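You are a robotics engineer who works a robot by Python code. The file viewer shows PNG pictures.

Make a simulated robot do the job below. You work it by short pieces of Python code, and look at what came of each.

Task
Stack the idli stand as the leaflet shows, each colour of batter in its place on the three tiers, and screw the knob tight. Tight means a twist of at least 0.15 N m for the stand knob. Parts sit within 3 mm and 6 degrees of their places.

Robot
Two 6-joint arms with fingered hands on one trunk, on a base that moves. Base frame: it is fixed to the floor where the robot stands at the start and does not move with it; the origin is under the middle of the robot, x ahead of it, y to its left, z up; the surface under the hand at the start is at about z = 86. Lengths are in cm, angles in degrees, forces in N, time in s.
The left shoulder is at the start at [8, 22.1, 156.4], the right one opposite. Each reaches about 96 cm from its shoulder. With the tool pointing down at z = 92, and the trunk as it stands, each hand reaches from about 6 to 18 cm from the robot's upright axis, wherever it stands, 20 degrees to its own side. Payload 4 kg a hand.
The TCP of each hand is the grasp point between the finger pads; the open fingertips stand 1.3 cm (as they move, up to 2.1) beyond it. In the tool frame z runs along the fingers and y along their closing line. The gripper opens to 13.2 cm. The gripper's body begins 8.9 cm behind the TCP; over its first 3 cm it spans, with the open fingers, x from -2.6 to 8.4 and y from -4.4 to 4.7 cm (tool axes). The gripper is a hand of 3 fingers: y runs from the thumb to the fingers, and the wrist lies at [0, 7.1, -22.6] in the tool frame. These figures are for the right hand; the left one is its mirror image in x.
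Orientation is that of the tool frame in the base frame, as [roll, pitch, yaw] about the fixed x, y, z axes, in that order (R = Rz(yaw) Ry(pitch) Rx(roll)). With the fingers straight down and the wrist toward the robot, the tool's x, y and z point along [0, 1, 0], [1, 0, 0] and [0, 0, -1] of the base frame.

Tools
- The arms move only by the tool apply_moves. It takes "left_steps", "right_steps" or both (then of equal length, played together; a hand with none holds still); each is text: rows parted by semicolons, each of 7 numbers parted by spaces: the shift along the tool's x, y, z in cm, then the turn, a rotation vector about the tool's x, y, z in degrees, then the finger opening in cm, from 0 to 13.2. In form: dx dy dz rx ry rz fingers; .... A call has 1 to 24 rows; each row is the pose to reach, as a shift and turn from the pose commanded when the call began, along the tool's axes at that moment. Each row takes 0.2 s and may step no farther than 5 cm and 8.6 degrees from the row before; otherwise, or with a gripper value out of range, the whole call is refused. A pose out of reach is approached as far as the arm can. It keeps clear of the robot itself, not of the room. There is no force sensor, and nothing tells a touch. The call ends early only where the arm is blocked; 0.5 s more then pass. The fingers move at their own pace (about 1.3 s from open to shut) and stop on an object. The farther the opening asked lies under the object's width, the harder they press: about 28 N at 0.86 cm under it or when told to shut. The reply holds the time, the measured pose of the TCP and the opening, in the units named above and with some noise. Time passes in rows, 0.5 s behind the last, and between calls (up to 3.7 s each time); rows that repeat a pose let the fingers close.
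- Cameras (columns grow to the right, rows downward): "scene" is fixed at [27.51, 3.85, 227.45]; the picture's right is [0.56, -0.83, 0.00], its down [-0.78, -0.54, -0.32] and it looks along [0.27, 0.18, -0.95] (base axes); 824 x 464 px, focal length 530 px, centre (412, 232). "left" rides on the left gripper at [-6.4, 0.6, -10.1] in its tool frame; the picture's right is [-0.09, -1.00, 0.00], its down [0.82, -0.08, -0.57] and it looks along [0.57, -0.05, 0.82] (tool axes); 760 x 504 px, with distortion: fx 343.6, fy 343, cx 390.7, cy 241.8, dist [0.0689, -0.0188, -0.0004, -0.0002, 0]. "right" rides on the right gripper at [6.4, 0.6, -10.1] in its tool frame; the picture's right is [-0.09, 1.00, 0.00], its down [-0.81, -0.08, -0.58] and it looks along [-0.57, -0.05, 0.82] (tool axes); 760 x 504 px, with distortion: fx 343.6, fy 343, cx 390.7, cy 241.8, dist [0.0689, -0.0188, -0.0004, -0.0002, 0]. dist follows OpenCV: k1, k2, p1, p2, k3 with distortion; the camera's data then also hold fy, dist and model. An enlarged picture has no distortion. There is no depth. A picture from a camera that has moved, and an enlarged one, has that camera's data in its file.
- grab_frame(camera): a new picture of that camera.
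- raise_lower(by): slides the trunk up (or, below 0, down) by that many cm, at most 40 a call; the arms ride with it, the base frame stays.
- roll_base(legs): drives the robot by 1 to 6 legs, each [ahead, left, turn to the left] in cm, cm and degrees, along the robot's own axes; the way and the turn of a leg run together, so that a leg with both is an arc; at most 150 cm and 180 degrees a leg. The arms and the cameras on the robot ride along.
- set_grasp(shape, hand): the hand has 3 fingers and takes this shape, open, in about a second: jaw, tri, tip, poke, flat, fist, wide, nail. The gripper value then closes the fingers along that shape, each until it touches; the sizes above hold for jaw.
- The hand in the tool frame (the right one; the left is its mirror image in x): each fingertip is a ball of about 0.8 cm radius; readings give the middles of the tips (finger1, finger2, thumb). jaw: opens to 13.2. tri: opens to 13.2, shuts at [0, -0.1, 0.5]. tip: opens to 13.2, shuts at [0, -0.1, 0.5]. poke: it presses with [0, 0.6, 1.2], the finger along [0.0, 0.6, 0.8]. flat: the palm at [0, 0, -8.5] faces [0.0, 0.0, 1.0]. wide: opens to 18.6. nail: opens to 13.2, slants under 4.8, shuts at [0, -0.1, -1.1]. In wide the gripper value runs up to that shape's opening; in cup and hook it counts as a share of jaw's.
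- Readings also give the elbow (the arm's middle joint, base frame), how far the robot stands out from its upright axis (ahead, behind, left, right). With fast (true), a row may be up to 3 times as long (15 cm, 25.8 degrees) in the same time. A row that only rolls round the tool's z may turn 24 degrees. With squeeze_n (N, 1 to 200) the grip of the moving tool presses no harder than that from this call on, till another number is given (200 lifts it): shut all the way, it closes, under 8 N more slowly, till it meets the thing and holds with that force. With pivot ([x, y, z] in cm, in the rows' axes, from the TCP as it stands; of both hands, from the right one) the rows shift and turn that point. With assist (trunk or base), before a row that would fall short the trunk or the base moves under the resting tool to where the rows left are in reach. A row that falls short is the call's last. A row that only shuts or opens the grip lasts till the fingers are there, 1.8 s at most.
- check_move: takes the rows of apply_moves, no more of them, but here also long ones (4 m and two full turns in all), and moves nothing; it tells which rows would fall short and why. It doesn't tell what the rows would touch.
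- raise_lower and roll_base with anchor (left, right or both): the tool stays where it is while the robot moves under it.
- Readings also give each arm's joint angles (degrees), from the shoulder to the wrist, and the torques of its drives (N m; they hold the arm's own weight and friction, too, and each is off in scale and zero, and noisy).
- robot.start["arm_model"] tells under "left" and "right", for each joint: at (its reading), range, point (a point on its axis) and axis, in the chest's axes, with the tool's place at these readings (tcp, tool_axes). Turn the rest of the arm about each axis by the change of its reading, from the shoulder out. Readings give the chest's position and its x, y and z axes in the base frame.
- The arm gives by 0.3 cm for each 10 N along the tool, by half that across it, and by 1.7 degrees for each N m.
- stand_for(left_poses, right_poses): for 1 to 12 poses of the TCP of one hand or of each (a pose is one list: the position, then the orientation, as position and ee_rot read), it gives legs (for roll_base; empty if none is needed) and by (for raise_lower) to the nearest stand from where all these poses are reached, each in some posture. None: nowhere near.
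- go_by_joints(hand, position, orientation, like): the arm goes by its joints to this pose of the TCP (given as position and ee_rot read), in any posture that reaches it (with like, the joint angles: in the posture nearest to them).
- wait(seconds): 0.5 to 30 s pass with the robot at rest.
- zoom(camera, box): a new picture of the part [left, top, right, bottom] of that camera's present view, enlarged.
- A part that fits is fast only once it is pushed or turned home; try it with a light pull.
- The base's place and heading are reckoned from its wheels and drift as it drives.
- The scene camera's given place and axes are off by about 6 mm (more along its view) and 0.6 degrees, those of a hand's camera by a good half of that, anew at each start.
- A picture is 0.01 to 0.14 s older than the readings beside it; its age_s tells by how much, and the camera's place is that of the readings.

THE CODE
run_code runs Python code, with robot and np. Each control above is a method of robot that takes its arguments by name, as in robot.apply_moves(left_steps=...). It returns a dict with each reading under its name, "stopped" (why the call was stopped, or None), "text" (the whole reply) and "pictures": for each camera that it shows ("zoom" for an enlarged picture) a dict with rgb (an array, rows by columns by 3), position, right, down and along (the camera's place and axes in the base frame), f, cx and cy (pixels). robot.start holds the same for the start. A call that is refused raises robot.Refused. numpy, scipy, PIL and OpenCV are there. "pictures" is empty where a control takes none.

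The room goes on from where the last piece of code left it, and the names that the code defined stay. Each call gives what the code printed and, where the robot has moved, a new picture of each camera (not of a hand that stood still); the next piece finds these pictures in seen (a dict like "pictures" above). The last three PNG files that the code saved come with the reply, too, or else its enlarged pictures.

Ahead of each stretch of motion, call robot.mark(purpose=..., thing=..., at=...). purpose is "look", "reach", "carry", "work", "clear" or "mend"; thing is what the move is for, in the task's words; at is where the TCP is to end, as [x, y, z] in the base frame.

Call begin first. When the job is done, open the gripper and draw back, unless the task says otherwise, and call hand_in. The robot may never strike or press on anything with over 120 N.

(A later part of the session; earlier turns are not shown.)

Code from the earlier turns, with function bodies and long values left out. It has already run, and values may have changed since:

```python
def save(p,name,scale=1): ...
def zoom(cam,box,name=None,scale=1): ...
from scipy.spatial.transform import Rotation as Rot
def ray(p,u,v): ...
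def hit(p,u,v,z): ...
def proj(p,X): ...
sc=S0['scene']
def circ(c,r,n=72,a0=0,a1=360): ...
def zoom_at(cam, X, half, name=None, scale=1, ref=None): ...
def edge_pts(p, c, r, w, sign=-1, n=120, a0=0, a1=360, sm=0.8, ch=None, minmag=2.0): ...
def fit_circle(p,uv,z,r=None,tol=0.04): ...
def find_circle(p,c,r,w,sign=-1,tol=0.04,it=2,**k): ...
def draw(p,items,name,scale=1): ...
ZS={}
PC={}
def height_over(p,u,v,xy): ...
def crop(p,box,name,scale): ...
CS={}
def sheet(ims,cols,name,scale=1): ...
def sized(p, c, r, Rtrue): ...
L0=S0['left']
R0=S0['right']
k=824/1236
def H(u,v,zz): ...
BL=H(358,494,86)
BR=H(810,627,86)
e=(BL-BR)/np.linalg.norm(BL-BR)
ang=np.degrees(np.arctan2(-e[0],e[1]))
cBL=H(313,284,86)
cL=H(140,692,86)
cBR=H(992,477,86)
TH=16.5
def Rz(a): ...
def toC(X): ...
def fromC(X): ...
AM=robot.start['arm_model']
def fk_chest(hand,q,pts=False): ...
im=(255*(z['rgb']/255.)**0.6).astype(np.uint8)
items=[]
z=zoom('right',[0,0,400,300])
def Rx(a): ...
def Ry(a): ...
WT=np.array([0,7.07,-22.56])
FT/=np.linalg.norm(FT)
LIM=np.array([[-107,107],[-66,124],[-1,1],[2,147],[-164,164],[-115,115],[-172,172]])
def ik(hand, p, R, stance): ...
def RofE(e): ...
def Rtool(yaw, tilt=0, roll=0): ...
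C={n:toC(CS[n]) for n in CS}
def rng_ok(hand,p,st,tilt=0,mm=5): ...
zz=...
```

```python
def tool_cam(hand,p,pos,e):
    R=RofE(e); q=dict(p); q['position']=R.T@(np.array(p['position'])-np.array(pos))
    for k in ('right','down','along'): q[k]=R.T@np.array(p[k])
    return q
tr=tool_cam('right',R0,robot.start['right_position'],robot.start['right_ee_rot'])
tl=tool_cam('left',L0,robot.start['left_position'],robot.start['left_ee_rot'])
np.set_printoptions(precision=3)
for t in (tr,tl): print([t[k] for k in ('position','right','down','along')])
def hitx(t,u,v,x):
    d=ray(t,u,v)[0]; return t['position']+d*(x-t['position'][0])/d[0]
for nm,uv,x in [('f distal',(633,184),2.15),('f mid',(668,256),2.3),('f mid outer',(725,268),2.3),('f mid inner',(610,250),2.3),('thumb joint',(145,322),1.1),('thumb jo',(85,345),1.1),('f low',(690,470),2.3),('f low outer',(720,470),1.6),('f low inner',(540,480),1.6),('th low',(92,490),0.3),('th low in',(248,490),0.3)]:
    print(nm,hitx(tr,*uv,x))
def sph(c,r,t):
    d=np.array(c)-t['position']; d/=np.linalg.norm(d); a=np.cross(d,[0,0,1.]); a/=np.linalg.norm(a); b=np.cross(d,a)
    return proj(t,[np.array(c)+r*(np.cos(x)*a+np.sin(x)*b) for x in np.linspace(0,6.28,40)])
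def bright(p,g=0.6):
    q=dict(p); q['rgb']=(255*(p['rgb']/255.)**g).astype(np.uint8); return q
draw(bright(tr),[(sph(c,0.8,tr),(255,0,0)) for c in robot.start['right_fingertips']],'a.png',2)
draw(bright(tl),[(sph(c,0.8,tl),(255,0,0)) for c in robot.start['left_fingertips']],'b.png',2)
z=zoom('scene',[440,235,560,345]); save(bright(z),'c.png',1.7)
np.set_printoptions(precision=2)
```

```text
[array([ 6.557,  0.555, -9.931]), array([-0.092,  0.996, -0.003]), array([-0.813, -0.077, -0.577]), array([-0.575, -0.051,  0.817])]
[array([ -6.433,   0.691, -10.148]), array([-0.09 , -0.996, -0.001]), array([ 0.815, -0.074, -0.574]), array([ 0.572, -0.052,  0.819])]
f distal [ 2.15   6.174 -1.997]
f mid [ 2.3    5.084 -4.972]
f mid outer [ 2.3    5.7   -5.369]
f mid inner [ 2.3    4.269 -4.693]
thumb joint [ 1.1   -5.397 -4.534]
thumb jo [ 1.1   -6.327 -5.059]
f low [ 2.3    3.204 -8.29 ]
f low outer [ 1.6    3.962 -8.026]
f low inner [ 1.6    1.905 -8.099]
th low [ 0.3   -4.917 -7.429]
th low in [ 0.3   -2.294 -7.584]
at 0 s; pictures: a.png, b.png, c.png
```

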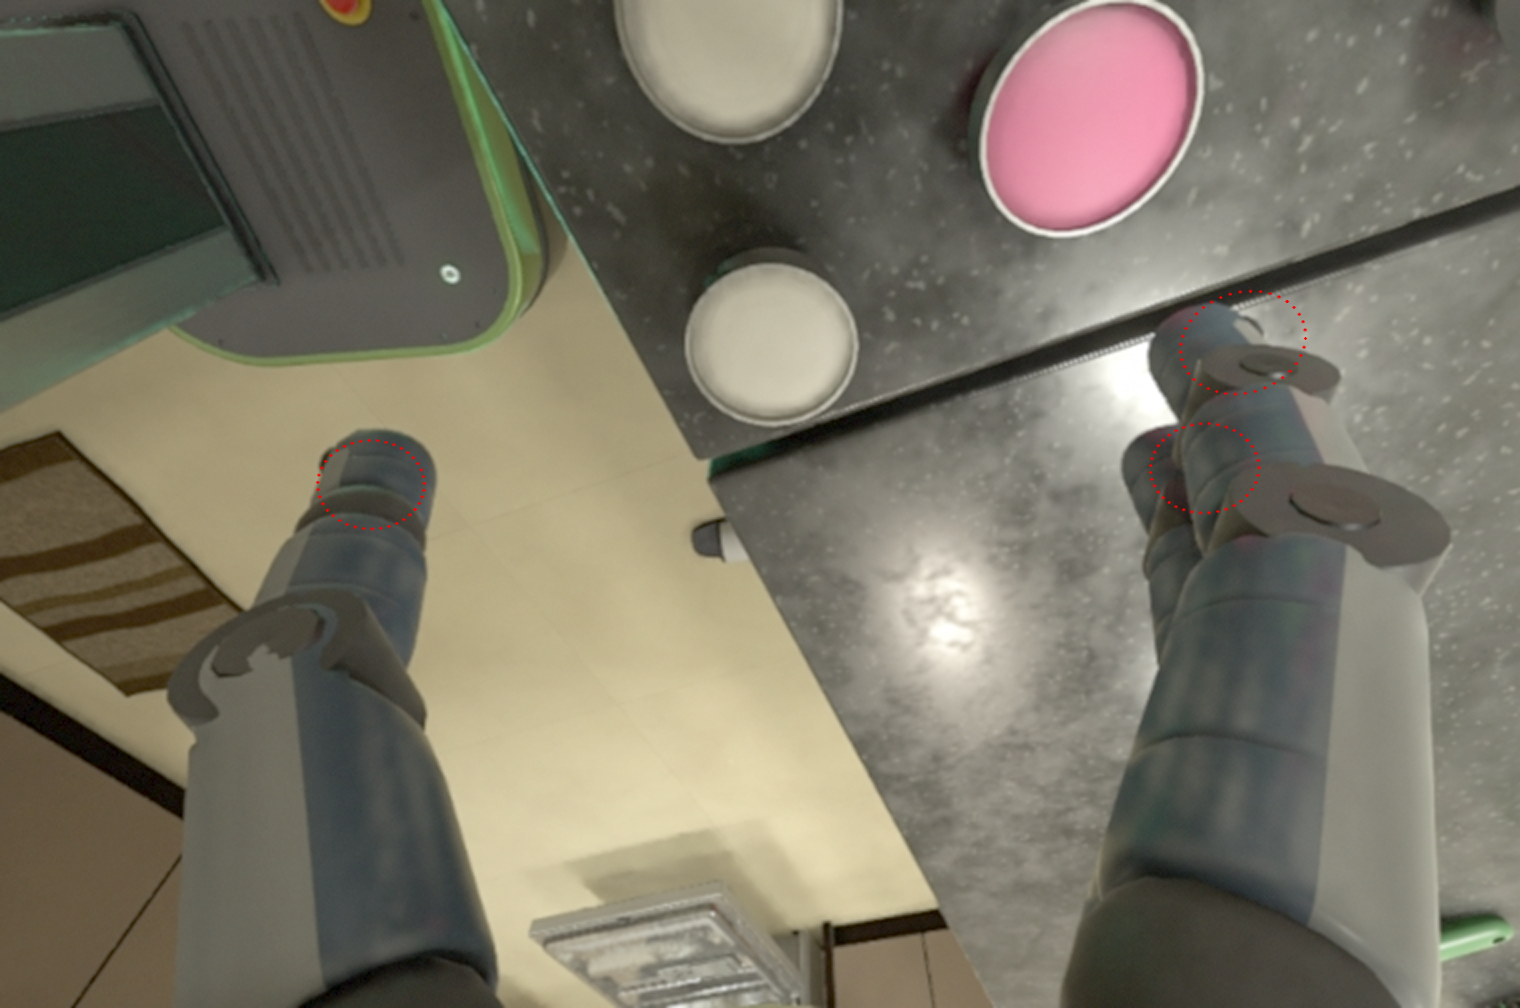

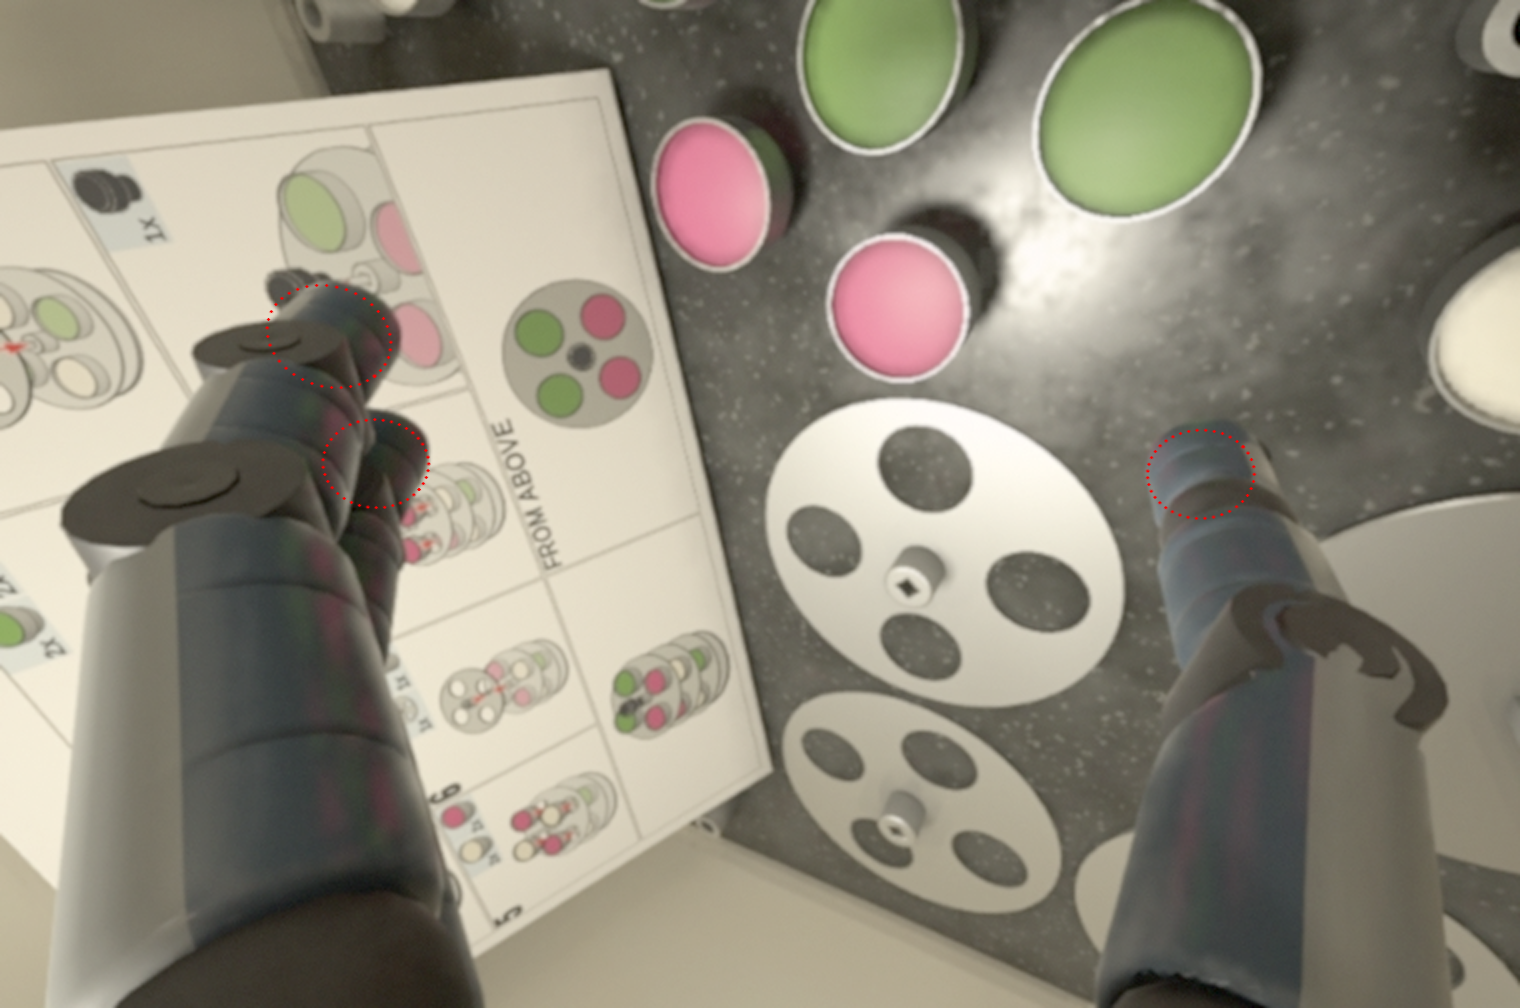

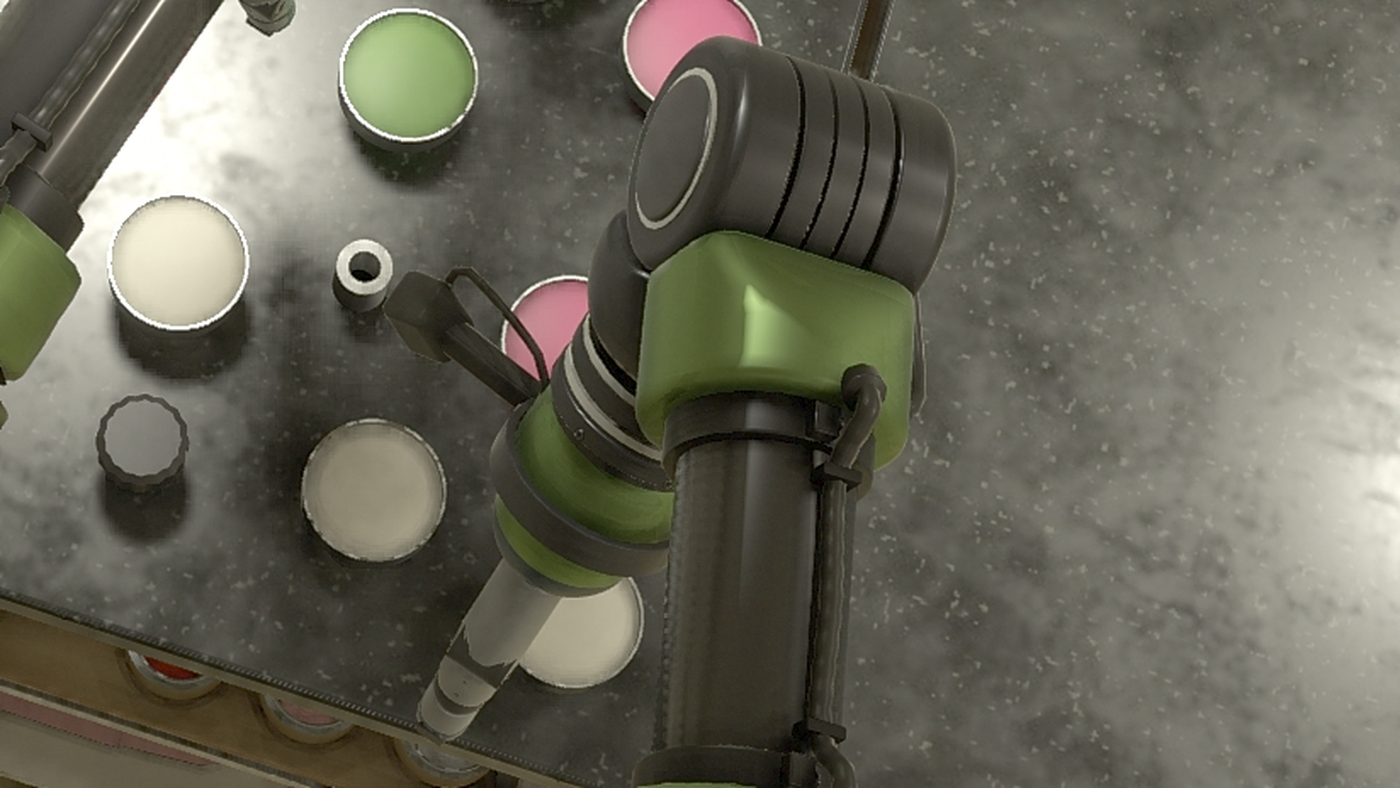

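```python
SHX=8.6
def ik(hand,p,R,stance):
    x,y,h,zc=stance; Rb=Rz(h); s=1 if hand=='left' else -1
    S=np.array([x,y,zc-0.3])+Rb@np.array([SHX,s*22.1,0.0])
    W=np.array(p)+R@WT; d=Rb.T@(W-S); az=np.degrees(np.arctan2(d[1],d[0])); r=np.hypot(d[0],d[1]); D=np.linalg.norm(d)
    L1,L2=37.69,34.41
    rel=np.degrees(np.arccos(np.clip((D*D-L1*L1-L2*L2)/(2*L1*L2),-1,1)))
    ph1=np.degrees(np.arctan2(d[2],r)-np.arctan2(L2*np.sin(np.radians(rel)),L1+L2*np.cos(np.radians(rel))))
    q2=ph1+84.2; q4=rel+12.11; e=q2+q4-90.0
    F=Rb@Rz(az)@Ry(-e); f=F.T@R@FT
    q6=-np.degrees(np.arccos(np.clip(f[0],-1,1))); q5=np.degrees(np.arctan2(-f[1],-f[2]))
    G=F@Rx(-q5)@Ry(-q6); xt=G.T@R[:,0]
    q7=-np.degrees(np.arctan2(xt[2],xt[1]))
    q=np.array([s*az,q2,0,q4,s*q5,q6,s*q7])
    E=S+Rb@Rz(az)@(L1*np.array([np.cos(np.radians(ph1)),0,np.sin(np.radians(ph1))]))
    m=np.minimum(q-LIM[:,0],LIM[:,1]-q); m[2]=99
    return dict(q=q,S=S,E=E,W=W,D=D,margin=min(m.min(),(72.1-D)*5,-q6-12),F=F)
def _r(ax,a):
    a=np.radians(a); c,s=np.cos(a),np.sin(a)
    return np.array([[[1,0,0],[0,c,-s],[0,s,c]],[[c,0,s],[0,1,0],[-s,0,c]],[[c,-s,0],[s,c,0],[0,0,1]]][ax],float)
Rx=lambda a:_r(0,a); Ry=lambda a:_r(1,a); Rz=lambda a:_r(2,a)
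for h in ('left','right'):
    o=ik(h,robot.start[h+'_position'],RofE(robot.start[h+'_ee_rot']),(-0.18,0.04,0,156.38)); print(h,o['q'],robot.start[h+'_joint angles'])
def tipz(w): return 1.3-0.8*((w/2+0.8-4.1)/3.3)**2
def hand_spheres(hand,w):
    yt=w/2+0.8; zt=tipz(w); S=[]; lab=[]
    ym=np.interp(yt,[0.8,4.1,7.4],[3.2,4.2,5.2])
    for x,sg,rb in [(1.2,1,1.1),(-1.2,1,1.1),(0,-1,1.3)]:
        P=np.array([[x,sg*yt,zt,0.8],[x,sg*(yt*0.6+ym*0.4+0.1),zt-2.6,0.95],[x,sg*ym,-4.6,rb],[x,sg*3.1,-9,rb]])
        for i in range(3):
            for t in np.linspace(0,1,4,endpoint=False): S.append(P[i]*(1-t)+P[i+1]*t); lab.append('tip' if i==0 else 'finger')
    for y in (-1.9,-0.9,0,0.9,1.9):
        for z in (-11.2,-10.6): S.append([0,y,z,2.8 if z<-11 else 2.2]); lab.append('palm')
    for y in (-3,3):
        for x in (-1.1,1.1): S.append([x,y,-10,1.55]); lab.append('palm')
    S.append([7,0.6,-10.6,1.8]); lab.append('cam')
    for t in np.linspace(0,1,5): S.append(np.array([7,0.8,-11.5,1.0])*(1-t)+np.array([2.5,1,-15,1.2])*t); lab.append('cam')
    for t in np.linspace(0,1,7): S.append(np.array([0,0,-14,3.1])*(1-t)+np.array([0,7.07,-22.56,4.2])*t); lab.append('flange')
    S.append([0,7.07,-22.56,5.6]); lab.append('wrist')
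    S=np.array(S,float)
    if hand=='left': S[:,0]*=-1
    return S,lab
_hs={}
def body(hand,p,R,w,st):
    k=(hand,round(w,1))
    if k not in _hs: _hs[k]=hand_spheres(hand,round(w,1))
    S,lab=_hs[k]; o=ik(hand,p,R,st)
    P=np.c_[S[:,:3]@R.T+p,S[:,3]]
    t=np.linspace(0,1,9)[:,None]
    fa=np.c_[o['W']*(1-t)+o['E']*t,np.array([5.3,5.3,4.5,4.5,4.8,5.8,6.2,6.8,7.2])]
    ua=np.c_[o['E']*(1-t[1:7])+o['S']*t[1:7],np.full(6,6.0)]
    return np.vstack([P,fa,ua]),lab+['fore']*9+['upper']*6,o
def d_cyl(P,c,r,z0,z1):
    a=np.hypot(P[:,0]-c[0],P[:,1]-c[1])-r; b=np.maximum(z0-P[:,2],P[:,2]-z1)
    return np.where((a<0)&(b<0),np.maximum(a,b),np.hypot(np.maximum(a,0),np.maximum(b,0)))
ENV=dict(table=86.0,front=49.3,wallL=45.9,wallB=112.3,lu=92.9,lv=(-7.63,34.39))
OBJ={}   # name -> list of cylinders (c,r,z0,z1)
def put(n,c=None):
    c=C[n] if c is None else c; C[n]=np.array(c,float); c=C[n]
    if n[0] in 'gpw': OBJ[n]=[(c,2.65,c[2]-3,c[2])]
    elif n[0]=='s': OBJ[n]=[(c,1.05,c[2]-3.2,c[2])]
    elif n=='knob': OBJ[n]=[(c,1.65,c[2]-3,c[2])]
    elif n[0]=='P': OBJ[n]=[(c,8.7,c[2]-0.2,c[2]),(c,1.2,c[2],c[2]+1.95)]
    elif n=='base': OBJ[n]=[(c,7.9,c[2]-0.5,c[2])]; OBJ['rod']=[(c,0.57,c[2],c[2]+16.4)]
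for n in list(C): put(n)
OBJ['jug']=[(toC(hit(sc,600,212,90)),10,86,104)]
def env_d(P,skip=()):
    D={}
    a=ENV['front']-P[:,0]; b=P[:,2]-ENV['table']
    D['table']=np.where((a<0)&(b<0),np.maximum(a,b),np.hypot(np.maximum(a,0),np.maximum(b,0)))
    D['wallL']=ENV['wallL']-P[:,1]; D['wallB']=ENV['wallB']-P[:,0]
    du=P[:,0]-ENV['lu']; dz=P[:,2]-ENV['table']; s=du*0.514+dz*0.858; n=-du*0.858+dz*0.514
    dv=np.maximum(ENV['lv'][0]-P[:,1],P[:,1]-ENV['lv'][1]); ds=s-29.8
    q=np.stack([n,dv,ds],1); D['leaflet']=np.where((q<0).all(1),q.max(1),np.linalg.norm(np.maximum(q,0),axis=1))
    for n_,cy in OBJ.items():
        if n_ in skip: continue
        D[n_]=np.min([d_cyl(P,*c) for c in cy],0)
    return {k:v-P[:,3] for k,v in D.items() if k not in skip}
def clear(hand,p,R,w,st,skip=(),other=None,top=3):
    P,lab,o=body(hand,np.array(p,float),R,w,st); D=env_d(P,skip)
    if other is not None:
        D['otherarm']=(np.linalg.norm(P[:,None,:3]-other[None,:,:3],axis=2)-P[:,None,3]-other[None,:,3]).min(1)
    L=sorted([(round(float(v.min()),2),k,lab[int(v.argmin())]) for k,v in D.items()])
    return o,L[:top]
def tcp_for(c,R,w,ztip):
    # TCP such that the middle between the tips lies at (c_xy, ztip)
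    return np.array([c[0],c[1],ztip])-R@np.array([0,0,tipz(w)])
print(OBJ['jug'])
for u0 in (17,19.5):
  for zc in (124,130,136):
    st=(u0,7,0,zc); print('== stance',st)
    for hand,n,w,zt,yaws,tilts in [('left','g1',6.2,88.2,range(-120,-60,5),(15,25,35,45)),('left','s1',3.2,88.4,range(-130,-60,5),(0,10,20)),('right','s2',3.2,88.4,range(-180,180,5),(0,10,20)),('right','w1',6.4,88.2,range(-180,180,5),(0,15,30))]:
        for tl_ in tilts:
            best=None
            for yw in yaws:
                R=Rtool(yw,tl_); p=tcp_for(C[n],R,w,zt)
                o=ik(hand,p,R,st)
                if o['margin']<4: continue
                o,L=clear(hand,p,R,w,st,skip=(n,'table','w1' if n=='s2' else '', 's1' if n=='g1' else ''))
                if best is None or L[0][0]>best[2][0][0]: best=(yw,round(o['margin']),L[:2])
            if best: print('  ',n,'tilt',tl_,best)
```

```text
left [  -0.06   36.68    0.     56.75    0.03 -104.47    0.16] [0.0, 36.7, 0.0, 56.6, 0.0, -104.5, 0.0]
right [ -24.82   41.95    0.     38.39   17.55 -116.36   27.49] [-24.9, 42.2, 0.0, 37.6, 17.4, -115.8, 27.4]
[(array([ 93.52, -37.61,  90.  ]), 10, 86, 104)]
== stance (17, 7, 0, 124)
   g1 tilt 25 (-100, 9, [(0.3, 'leaflet', 'finger'), (0.42, 'wallL', 'finger')])
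   g1 tilt 35 (-100, 24, [(0.27, 'wallL', 'finger'), (0.39, 'leaflet', 'finger')])
   g1 tilt 45 (-95, 34, [(0.34, 'leaflet', 'finger'), (0.44, 'wallL', 'finger')])
   s1 tilt 0 (-125, 14, [(0.71, 'wallL', 'cam'), (0.87, 'leaflet', 'finger')])
   s1 tilt 10 (-105, 22, [(0.8, 'wallL', 'palm'), (0.86, 'leaflet', 'finger')])
   s1 tilt 20 (-95, 29, [(0.89, 'wallL', 'finger'), (0.98, 'leaflet', 'finger')])
   w1 tilt 0 (155, 14, [(1.92, 'leaflet', 'finger'), (2.25, 's2', 'tip')])
   w1 tilt 15 (-80, 5, [(0.68, 'leaflet', 'finger'), (3.95, 'jug', 'wrist')])
   w1 tilt 30 (-75, 21, [(1.06, 'jug', 'wrist'), (1.16, 'leaflet', 'tip')])
== stance (17, 7, 0, 130)
   g1 tilt 25 (-110, 5, [(-0.16, 'wallL', 'palm'), (0.44, 'leaflet', 'tip')])
   g1 tilt 35 (-100, 16, [(0.27, 'wallL', 'finger'), (0.39, 'leaflet', 'finger')])
   g1 tilt 45 (-95, 24, [(0.34, 'leaflet', 'finger'), (0.44, 'wallL', 'finger')])
   s1 tilt 0 (-125, 7, [(0.71, 'wallL', 'cam'), (0.87, 'leaflet', 'finger')])
   s1 tilt 10 (-105, 15, [(0.8, 'wallL', 'palm'), (0.86, 'leaflet', 'finger')])
   s1 tilt 20 (-95, 28, [(0.89, 'wallL', 'finger'), (0.98, 'leaflet', 'finger')])
   w1 tilt 0 (155, 7, [(1.92, 'leaflet', 'finger'), (2.25, 's2', 'tip')])
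   w1 tilt 15 (-90, 5, [(0.35, 'leaflet', 'finger'), (4.54, 'jug', 'wrist')])
   w1 tilt 30 (-75, 17, [(1.06, 'jug', 'wrist'), (1.16, 'leaflet', 'tip')])
== stance (17, 7, 0, 136)
   g1 tilt 35 (-100, 5, [(0.27, 'wallL', 'finger'), (0.39, 'leaflet', 'finger')])
   g1 tilt 45 (-95, 12, [(0.34, 'leaflet', 'finger'), (0.44, 'wallL', 'finger')])
   s1 tilt 10 (-105, 6, [(0.8, 'wallL', 'palm'), (0.86, 'leaflet', 'finger')])
   s1 tilt 20 (-95, 18, [(0.89, 'wallL', 'finger'), (0.98, 'leaflet', 'finger')])
   w1 tilt 15 (-125, 11, [(0.23, 'leaflet', 'finger'), (2.57, 's2', 'tip')])
   w1 tilt 30 (-75, 7, [(1.06, 'jug', 'wrist'), (1.16, 'leaflet', 'tip')])
== stance (19.5, 7, 0, 124)
   g1 tilt 15 (-110, 8, [(0.32, 'leaflet', 'finger'), (0.5, 'wallL', 'palm')])
   g1 tilt 25 (-100, 22, [(0.3, 'leaflet', 'finger'), (0.42, 'wallL', 'finger')])
   g1 tilt 35 (-100, 36, [(0.27, 'wallL', 'finger'), (0.39, 'leaflet', 'finger')])
   g1 tilt 45 (-95, 46, [(0.34, 'leaflet', 'finger'), (0.44, 'wallL', 'finger')])
   s1 tilt 0 (-125, 26, [(0.71, 'wallL', 'cam'), (0.87, 'leaflet', 'finger')])
   s1 tilt 10 (-105, 27, [(0.8, 'wallL', 'palm'), (0.86, 'leaflet', 'finger')])
   s1 tilt 20 (-95, 26, [(0.89, 'wallL', 'finger'), (0.98, 'leaflet', 'finger')])
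   s2 tilt 20 (-95, 5, [(-0.79, 'leaflet', 'finger'), (1.44, 'wallB', 'cam')])
   w1 tilt 0 (155, 20, [(1.92, 'leaflet', 'finger'), (2.25, 's2', 'tip')])
   w1 tilt 15 (-65, 6, [(1.38, 'leaflet', 'finger'), (3.61, 'jug', 'wrist')])
   w1 tilt 30 (-75, 18, [(1.06, 'jug', 'wrist'), (1.16, 'leaflet', 'tip')])
== stance (19.5, 7, 0, 130)
   g1 tilt 15 (-120, 4, [(0.03, 'wallL', 'cam'), (0.52, 'leaflet', 'tip')])
   g1 tilt 25 (-100, 14, [(0.3, 'leaflet', 'finger'), (0.42, 'wallL', 'finger')])
   g1 tilt 35 (-100, 28, [(0.27, 'wallL', 'finger'), (0.39, 'leaflet', 'finger')])
   g1 tilt 45 (-95, 36, [(0.34, 'leaflet', 'finger'), (0.44, 'wallL', 'finger')])
   s1 tilt 0 (-125, 19, [(0.71, 'wallL', 'cam'), (0.87, 'leaflet', 'finger')])
   s1 tilt 10 (-105, 27, [(0.8, 'wallL', 'palm'), (0.86, 'leaflet', 'finger')])
   s1 tilt 20 (-95, 32, [(0.89, 'wallL', 'finger'), (0.98, 'leaflet', 'finger')])
   s2 tilt 20 (-110, 5, [(-1.68, 'leaflet', 'palm'), (1.74, 'wallB', 'cam')])
   w1 tilt 0 (155, 20, [(1.92, 'leaflet', 'finger'), (2.25, 's2', 'tip')])
   w1 tilt 15 (-75, 7, [(0.89, 'leaflet', 'finger'), (3.77, 'jug', 'wrist')])
   w1 tilt 30 (-75, 23, [(1.06, 'jug', 'wrist'), (1.16, 'leaflet', 'tip')])
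== stance (19.5, 7, 0, 136)
   g1 tilt 25 (-100, 4, [(0.3, 'leaflet', 'finger'), (0.42, 'wallL', 'finger')])
   g1 tilt 35 (-100, 16, [(0.27, 'wallL', 'finger'), (0.39, 'leaflet', 'finger')])
   g1 tilt 45 (-95, 23, [(0.34, 'leaflet', 'finger'), (0.44, 'wallL', 'finger')])
   s1 tilt 0 (-125, 10, [(0.71, 'wallL', 'cam'), (0.87, 'leaflet', 'finger')])
   s1 tilt 10 (-105, 18, [(0.8, 'wallL', 'palm'), (0.86, 'leaflet', 'finger')])
   s1 tilt 20 (-95, 29, [(0.89, 'wallL', 'finger'), (0.98, 'leaflet', 'finger')])
   w1 tilt 0 (155, 11, [(1.92, 'leaflet', 'finger'), (2.25, 's2', 'tip')])
   w1 tilt 15 (-85, 5, [(0.5, 'leaflet', 'finger'), (4.21, 'jug', 'wrist')])
   w1 tilt 30 (-75, 18, [(1.06, 'jug', 'wrist'), (1.16, 'leaflet', 'tip')])
at 0 s; pictures: none, as the robot has not moved
```

```python
for u0,v0,hd in [(0,0,-16.5),(5,5,0),(10,7,0),(15,7,0),(19,7,0),(22,7,0),(22,0,0),(22,-6,0)]:
  for zc in (158,150):
    st=(u0,v0,hd,zc); print('==',st)
    for zz in (106.5,92):
        p=np.array([*C['base'][:2],zz]); print('   z',zz,' R:',rng_ok('right',p,st,mm=3),'   L:',rng_ok('left',p,st,mm=3))
def best_grasp(hand,n,w,zt,st,skip,maxt=25,need=0.6,mm=5,yaws=range(-180,180,5),maxr=None):
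    out=[]; maxr=maxt if maxr is None else maxr
    for tl_ in range(-maxt,maxt+1,5):
      for rl in range(-maxr,maxr+1,5):
        if np.hypot(tl_,rl)>maxt: continue
        for yw in yaws:
            R=Rtool(yw,tl_,rl); p=tcp_for(C[n],R,w,zt); o=ik(hand,p,R,st)
            if o['margin']<mm: continue
            o,L=clear(hand,p,R,w,st,skip=(n,'table')+skip)
            if L[0][0]>=need: out.append((round(np.hypot(tl_,rl),1),-L[0][0],yw,tl_,rl,round(o['margin']),L[:2]))
    return sorted(out)
for st in [(19,7,0,126),(22,7,0,126),(22,7,0,132),(22,0,0,126)]:
    print(st)
    for x in best_grasp('right','s2',3.2,88.4,st,('w1',))[:4]: print('   ',x)
```

```text
== (0, 0, -16.5, 158)
   z 106.5  R: -180..-155 -135..-110 175..175    L: -170..-90 85..165
   z 92  R: -    L: -175..-45 35..170
== (0, 0, -16.5, 150)
   z 106.5  R: -180..-155 -135..-80 150..175    L: -170..-105 100..165
   z 92  R: -    L: -170..-75 70..165
== (5, 5, 0, 158)
   z 106.5  R: -180..-155 -135..-30 105..175    L: -180..-100 75..155
   z 92  R: -180..-155 -135..-65 135..175    L: -180..-35 10..160 175..175
== (5, 5, 0, 150)
   z 106.5  R: -180..-155 -130..-50 125..175    L: -180..-115 90..155
   z 92  R: -180..-155 -135..-15 90..175    L: -180..-85 55..155
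== (10, 7, 0, 158)
   z 106.5  R: -180..-155 -130..-40 115..175    L: -180..-105 75..150 175..175
   z 92  R: -180..-150 -135..-15 90..175    L: -180..-65 30..155 175..175
== (10, 7, 0, 150)
   z 106.5  R: -180..-155 -130..-60 135..175    L: -180..-125 90..150 175..175
   z 92  R: -180..-155 -130..-25 95..175    L: -180..-90 60..155 175..175
== (15, 7, 0, 158)
   z 106.5  R: -180..-150 -125..-45 125..175    L: -180..-110 75..150 175..175
   z 92  R: -180..-150 -130..175    L: -180..-75 35..150 170..175
== (15, 7, 0, 150)
   z 106.5  R: -180..-155 -125..-60 140..175    L: -180..-130 90..145 175..175
   z 92  R: -180..-150 -130..-30 110..175    L: -180..-100 60..150 170..175
== (19, 7, 0, 158)
   z 106.5  R: -180..-150 -125..-45 130..175    L: -180..-115 75..150 170..175
   z 92  R: -180..-145 -125..5 85..175    L: -180..-80 40..150 170..175
== (19, 7, 0, 150)
   z 106.5  R: -180..-150 -120..-60 150..175    L: -180..-135 90..145 170..175
   z 92  R: -180..-145 -125..-30 115..175    L: -180..-100 60..150 170..175
== (22, 7, 0, 158)
   z 106.5  R: -180..-145 -120..-45 135..175    L: -180..-120 75..145 170..175
   z 92  R: -180..-140 -125..0 95..175    L: -180..-85 40..150 165..175
== (22, 7, 0, 150)
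   z 106.5  R: -180..-145 -120..-60 155..175    L: -180..-135 90..145 170..175
   z 92  R: -180..-145 -120..-30 120..175    L: -180..-105 60..145 165..175
== (22, 0, 0, 158)
   z 106.5  R: -180..-140 -115..-30 135..175    L: -180..-105 85..160
   z 92  R: -180..-135 -120..175    L: -180..-75 50..160
== (22, 0, 0, 150)
   z 106.5  R: -180..-140 -115..-50 155..175    L: -180..-125 105..155
   z 92  R: -180..-140 -115..-15 120..175    L: -180..-95 75..160
== (22, -6, 0, 158)
   z 106.5  R: -180..-135 -110..-20 135..175    L: -170..-95 100..170
   z 92  R: -180..-135 -115..-10 125..175    L: -170..-60 65..170
== (22, -6, 0, 150)
   z 106.5  R: -180..-135 -110..-40 150..175    L: -165..-115 115..170
   z 92  R: -180..-135 -115..0 110..175    L: -170..-80 85..170
(19, 7, 0, 126)
    (np.float64(10.0), -1.47, -165, 0, 10, 11, [(1.47, 'leaflet', 'palm'), (1.91, 'wallB', 'finger')])
    (np.float64(10.0), -1.41, -160, 0, 10, 9, [(1.41, 'leaflet', 'palm'), (1.98, 'wallB', 'finger')])
    (np.float64(10.0), -1.36, -155, 0, 10, 8, [(1.36, 'leaflet', 'palm'), (2.07, 'wallB', 'finger')])
    (np.float64(10.0), -1.33, -150, 0, 10, 5, [(1.33, 'leaflet', 'palm'), (2.17, 'wallB', 'finger')])
(22, 7, 0, 126)
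    (np.float64(0.0), -0.9, -165, 0, 0, 8, [(0.9, 'wallB', 'finger'), (0.96, 'leaflet', 'palm')])
    (np.float64(0.0), -0.74, -160, 0, 0, 7, [(0.74, 'leaflet', 'palm'), (1.0, 'wallB', 'finger')])
    (np.float64(5.0), -1.21, -165, 0, 5, 8, [(1.21, 'leaflet', 'palm'), (1.39, 'wallB', 'finger')])
    (np.float64(5.0), -1.17, 160, -5, 0, 10, [(1.17, 'wallB', 'finger'), (1.33, 'leaflet', 'finger')])
(22, 7, 0, 132)
    (np.float64(5.0), -1.21, -165, 0, 5, 10, [(1.21, 'leaflet', 'palm'), (1.39, 'wallB', 'finger')])
    (np.float64(5.0), -1.07, -160, 0, 5, 9, [(1.07, 'leaflet', 'palm'), (1.48, 'wallB', 'finger')])
    (np.float64(5.0), -0.94, -155, 0, 5, 7, [(0.94, 'leaflet', 'palm'), (1.58, 'wallB', 'finger')])
    (np.float64(5.0), -0.83, -150, 0, 5, 5, [(0.83, 'leaflet', 'palm'), (1.71, 'wallB', 'finger')])
(22, 0, 0, 126)
    (np.float64(0.0), -0.74, -160, 0, 0, 5, [(0.74, 'leaflet', 'palm'), (1.0, 'wallB', 'finger')])
    (np.float64(0.0), -0.74, 175, 0, 0, 5, [(0.74, 'leaflet', 'flange'), (0.79, 'wallB', 'finger')])
    (np.float64(5.0), -1.17, 160, -5, 0, 7, [(1.17, 'wallB', 'finger'), (1.33, 'leaflet', 'finger')])
    (np.float64(5.0), -1.07, -160, 0, 5, 8, [(1.07, 'leaflet', 'palm'), (1.48, 'wallB', 'finger')])
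at 0 s; pictures: none, as the robot has not moved
```

```python
leg=np.array([20.16,8.92,16.5])
for t in np.linspace(0,1,7):
    th=np.radians(leg[2]*t); a,l=leg[:2]*t
    d=np.array([a,l]) if th==0 else np.sin(th)/th*np.array([a,l])+(1-np.cos(th))/th*np.array([-l,a])
    b=np.array([d[0]-0.18,d[1]+0.04,0]); bc=toC(b); st=(bc[0],bc[1],leg[2]*t-TH,156.38)
    s=f'{t:.2f} {np.round(st,1)}'
    for h in ('left','right'):
        p=toC(b+Rz(leg[2]*t)@(np.array(robot.start[h+'_position'])-[-0.18,0.04,0])); R=Rz(leg[2]*t-TH)@RofE(robot.start[h+'_ee_rot'])
        s+=f' {h} {clear(h,p,R,13.2,st,top=2)[1]}'
    print(s)
print('slipper',toC(hit(sc,585,408,3)),toC(hit(sc,572,462,3)))
print('shelf foot',toC(hit(sc,468,367,0)),toC(hit(sc,400,338,8)))
```

```text
0.00 [ -0.2   0.1 -16.5 156.4] left [(10.09, 'g4', 'tip'), (10.56, 'w2', 'tip')] right [(8.42, 'p3', 'tip'), (9.66, 'w4', 'tip')]
0.17 [  3.5   0.6 -13.8 156.4] left [(10.72, 'p4', 'tip'), (11.57, 'g4', 'tip')] right [(8.41, 'p3', 'tip'), (8.68, 'w3', 'tip')]
0.33 [  7.1   1.4 -11.  156.4] left [(11.33, 'p4', 'tip'), (11.51, 'P3', 'tip')] right [(8.45, 'g4', 'tip'), (8.47, 'w3', 'tip')]
0.50 [ 10.6   2.3  -8.2 156.4] left [(9.73, 'leaflet', 'tip'), (10.43, 'P3', 'tip')] right [(8.41, 'g4', 'tip'), (8.81, 'w2', 'tip')]
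0.67 [ 14.1   3.4  -5.5 156.4] left [(7.27, 'leaflet', 'tip'), (10.84, 'P3', 'tip')] right [(8.41, 'p4', 'tip'), (8.47, 'w2', 'tip')]
0.83 [ 17.6   4.6  -2.8 156.4] left [(5.02, 'leaflet', 'tip'), (12.4, 'P3', 'tip')] right [(8.41, 'p4', 'tip'), (8.77, 'w2', 'tip')]
1.00 [ 21.    6.    0.  156.4] left [(2.99, 'leaflet', 'tip'), (10.62, 'wallL', 'fore')] right [(10.04, 'p4', 'tip'), (10.48, 'P3', 'tip')]
slipper [ 50.31 -69.82   3.  ] [ 29.09 -69.15   3.  ]
shelf foot [ 51.58 -20.88   0.  ] [53.28  9.39  8.  ]
at 0 s; pictures: none, as the robot has not moved
```

```python
robot.mark(purpose='reach',thing='first spacer',at=[float(x) for x in fromC([75.8,9.6,98.7])])
ST=robot.roll_base(legs=[[20.16,8.92,16.5]])
print(ST['text'])
```

```text
t: 2.9
left_position: [81.45, 53.98, 103.29]
left_ee_rot: [151.4, 0.1, 106.9]
left_grip_width: 13.19
left_shape: jaw
left_fingertips: [[-1.23, 7.47, 0.49], [1.21, 7.37, 0.51], [0.0, -7.47, 0.36]]
left_joint angles: [0.0, 36.7, 0.0, 56.6, 0.0, -104.6, 0.0]
left_joint torques: [-0.16, 19.94, -0.78, 6.4, -0.01, 0.02, 0.05]
left_elbow: [44.0, 42.79, 128.67]
right_position: [71.51, 31.63, 98.62]
right_ee_rot: [-179.8, 0.1, 106.9]
right_grip_width: 13.2
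right_shape: jaw
right_fingertips: [[1.24, 7.43, 0.55], [-1.12, 7.42, 0.47], [-0.05, -7.45, 0.44]]
right_joint angles: [-24.9, 42.3, 0.0, 37.4, 17.4, -115.8, 27.4]
right_joint torques: [-0.78, 21.55, -0.36, 8.12, 0.17, -0.42, 0.25]
right_elbow: [53.48, 11.91, 131.17]
trunk travel left (down, up): [-81.7, 2.3]
robot x, y, heading: [18.41, 11.83, 16.8]
stands out: [80.6, 29.0, 29.3, 31.5]
chest position: [18.89, 11.9, 156.36]
chest axes: [[0.9567, 0.2911, -0.0028], [-0.2911, 0.9567, -0.0003], [0.0026, 0.0011, 1.0]]
at 3 s; pictures: scene, right, left
```

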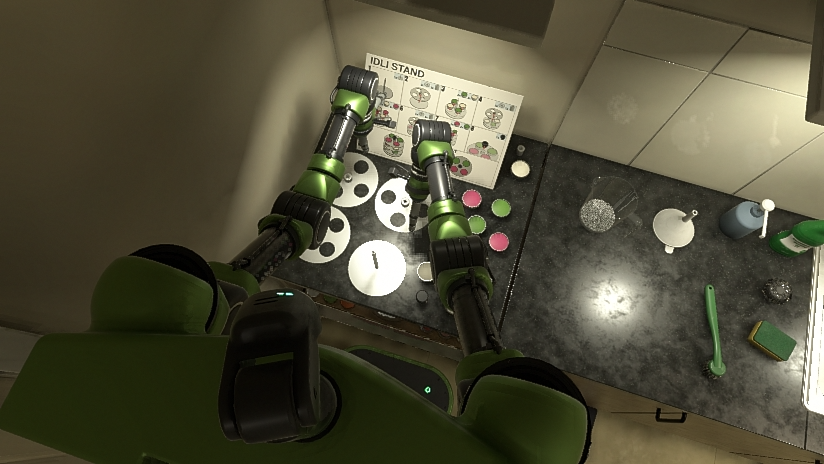

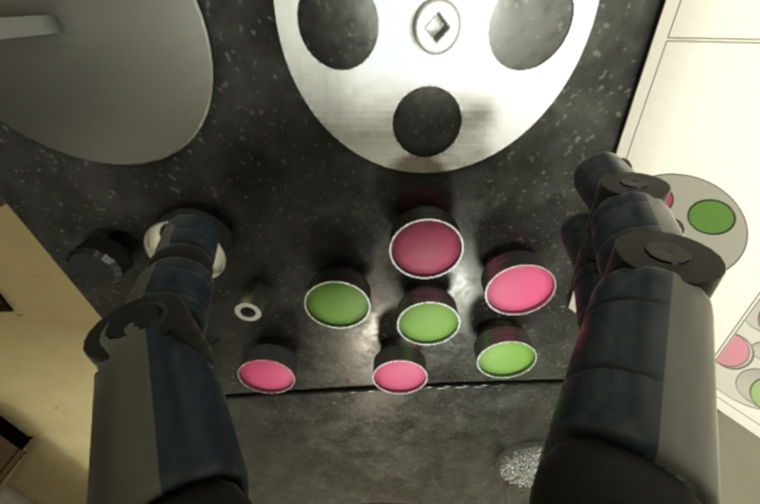

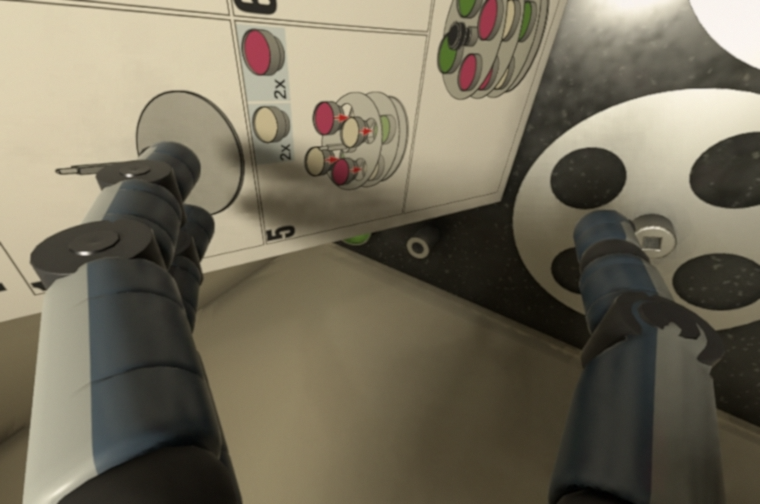

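```python
np.set_printoptions(precision=3)
for i in range(4):
    r=robot.grab_frame(camera='right'); p=r['pictures']['right']; print(p['position'],p['right'],p['along'],[k for k in r if k!='pictures'][:8], r.get('right_position'))
for h in ('right','left'):
    t=tool_cam(h,seen[h],ST[h+'_position'],ST[h+'_ee_rot']); print([t[k] for k in ('position','right','along')])
z=zoom_at('scene',[53.03,33,90],39,ref=sc); ZS['base']=z
cc,R,inl=find_circle(z,[53.03,33,86.5],7.88,0.3); print(cc,R,len(inl))
u,v=proj(z,[53.03,33,97]); print(u,v)
crop(bright(z,1.6),(int(u)-60,int(v)-70,int(u)+60,int(v)+80),'a.png',7)
z=zoom('right',[0,0,220,170]); save(bright(z),'b.png',1.6)
z=zoom('right',[220,190,580,410]); save(bright(z,0.5),'c.png',1.8)
```

```text
[ 70.2   38.11 108.86] [ 0.979  0.202 -0.003] [ 0.114 -0.566 -0.816] ['stopped', 'text', 'taken'] None
[ 70.2   38.11 108.86] [ 0.979  0.202 -0.003] [ 0.114 -0.566 -0.816] ['stopped', 'text', 'taken'] None
[ 70.2   38.11 108.86] [ 0.979  0.202 -0.003] [ 0.114 -0.566 -0.816] ['stopped', 'text', 'taken'] None
[ 70.2   38.11 108.86] [ 0.979  0.202 -0.003] [ 0.114 -0.566 -0.816] ['stopped', 'text', 'taken'] None
[array([  6.563,   0.595, -10.254]), array([-0.092,  0.996, -0.001]), array([-0.573, -0.052,  0.818])]
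[array([ -6.356,   0.81 , -10.138]), array([-0.091, -0.996,  0.   ]), array([ 0.573, -0.052,  0.818])]
[53.028 32.987 86.5  ] 7.888002166547022 120
402.2496726613866 191.18805875945452
at 3 s; pictures: a.png, b.png, c.png
```

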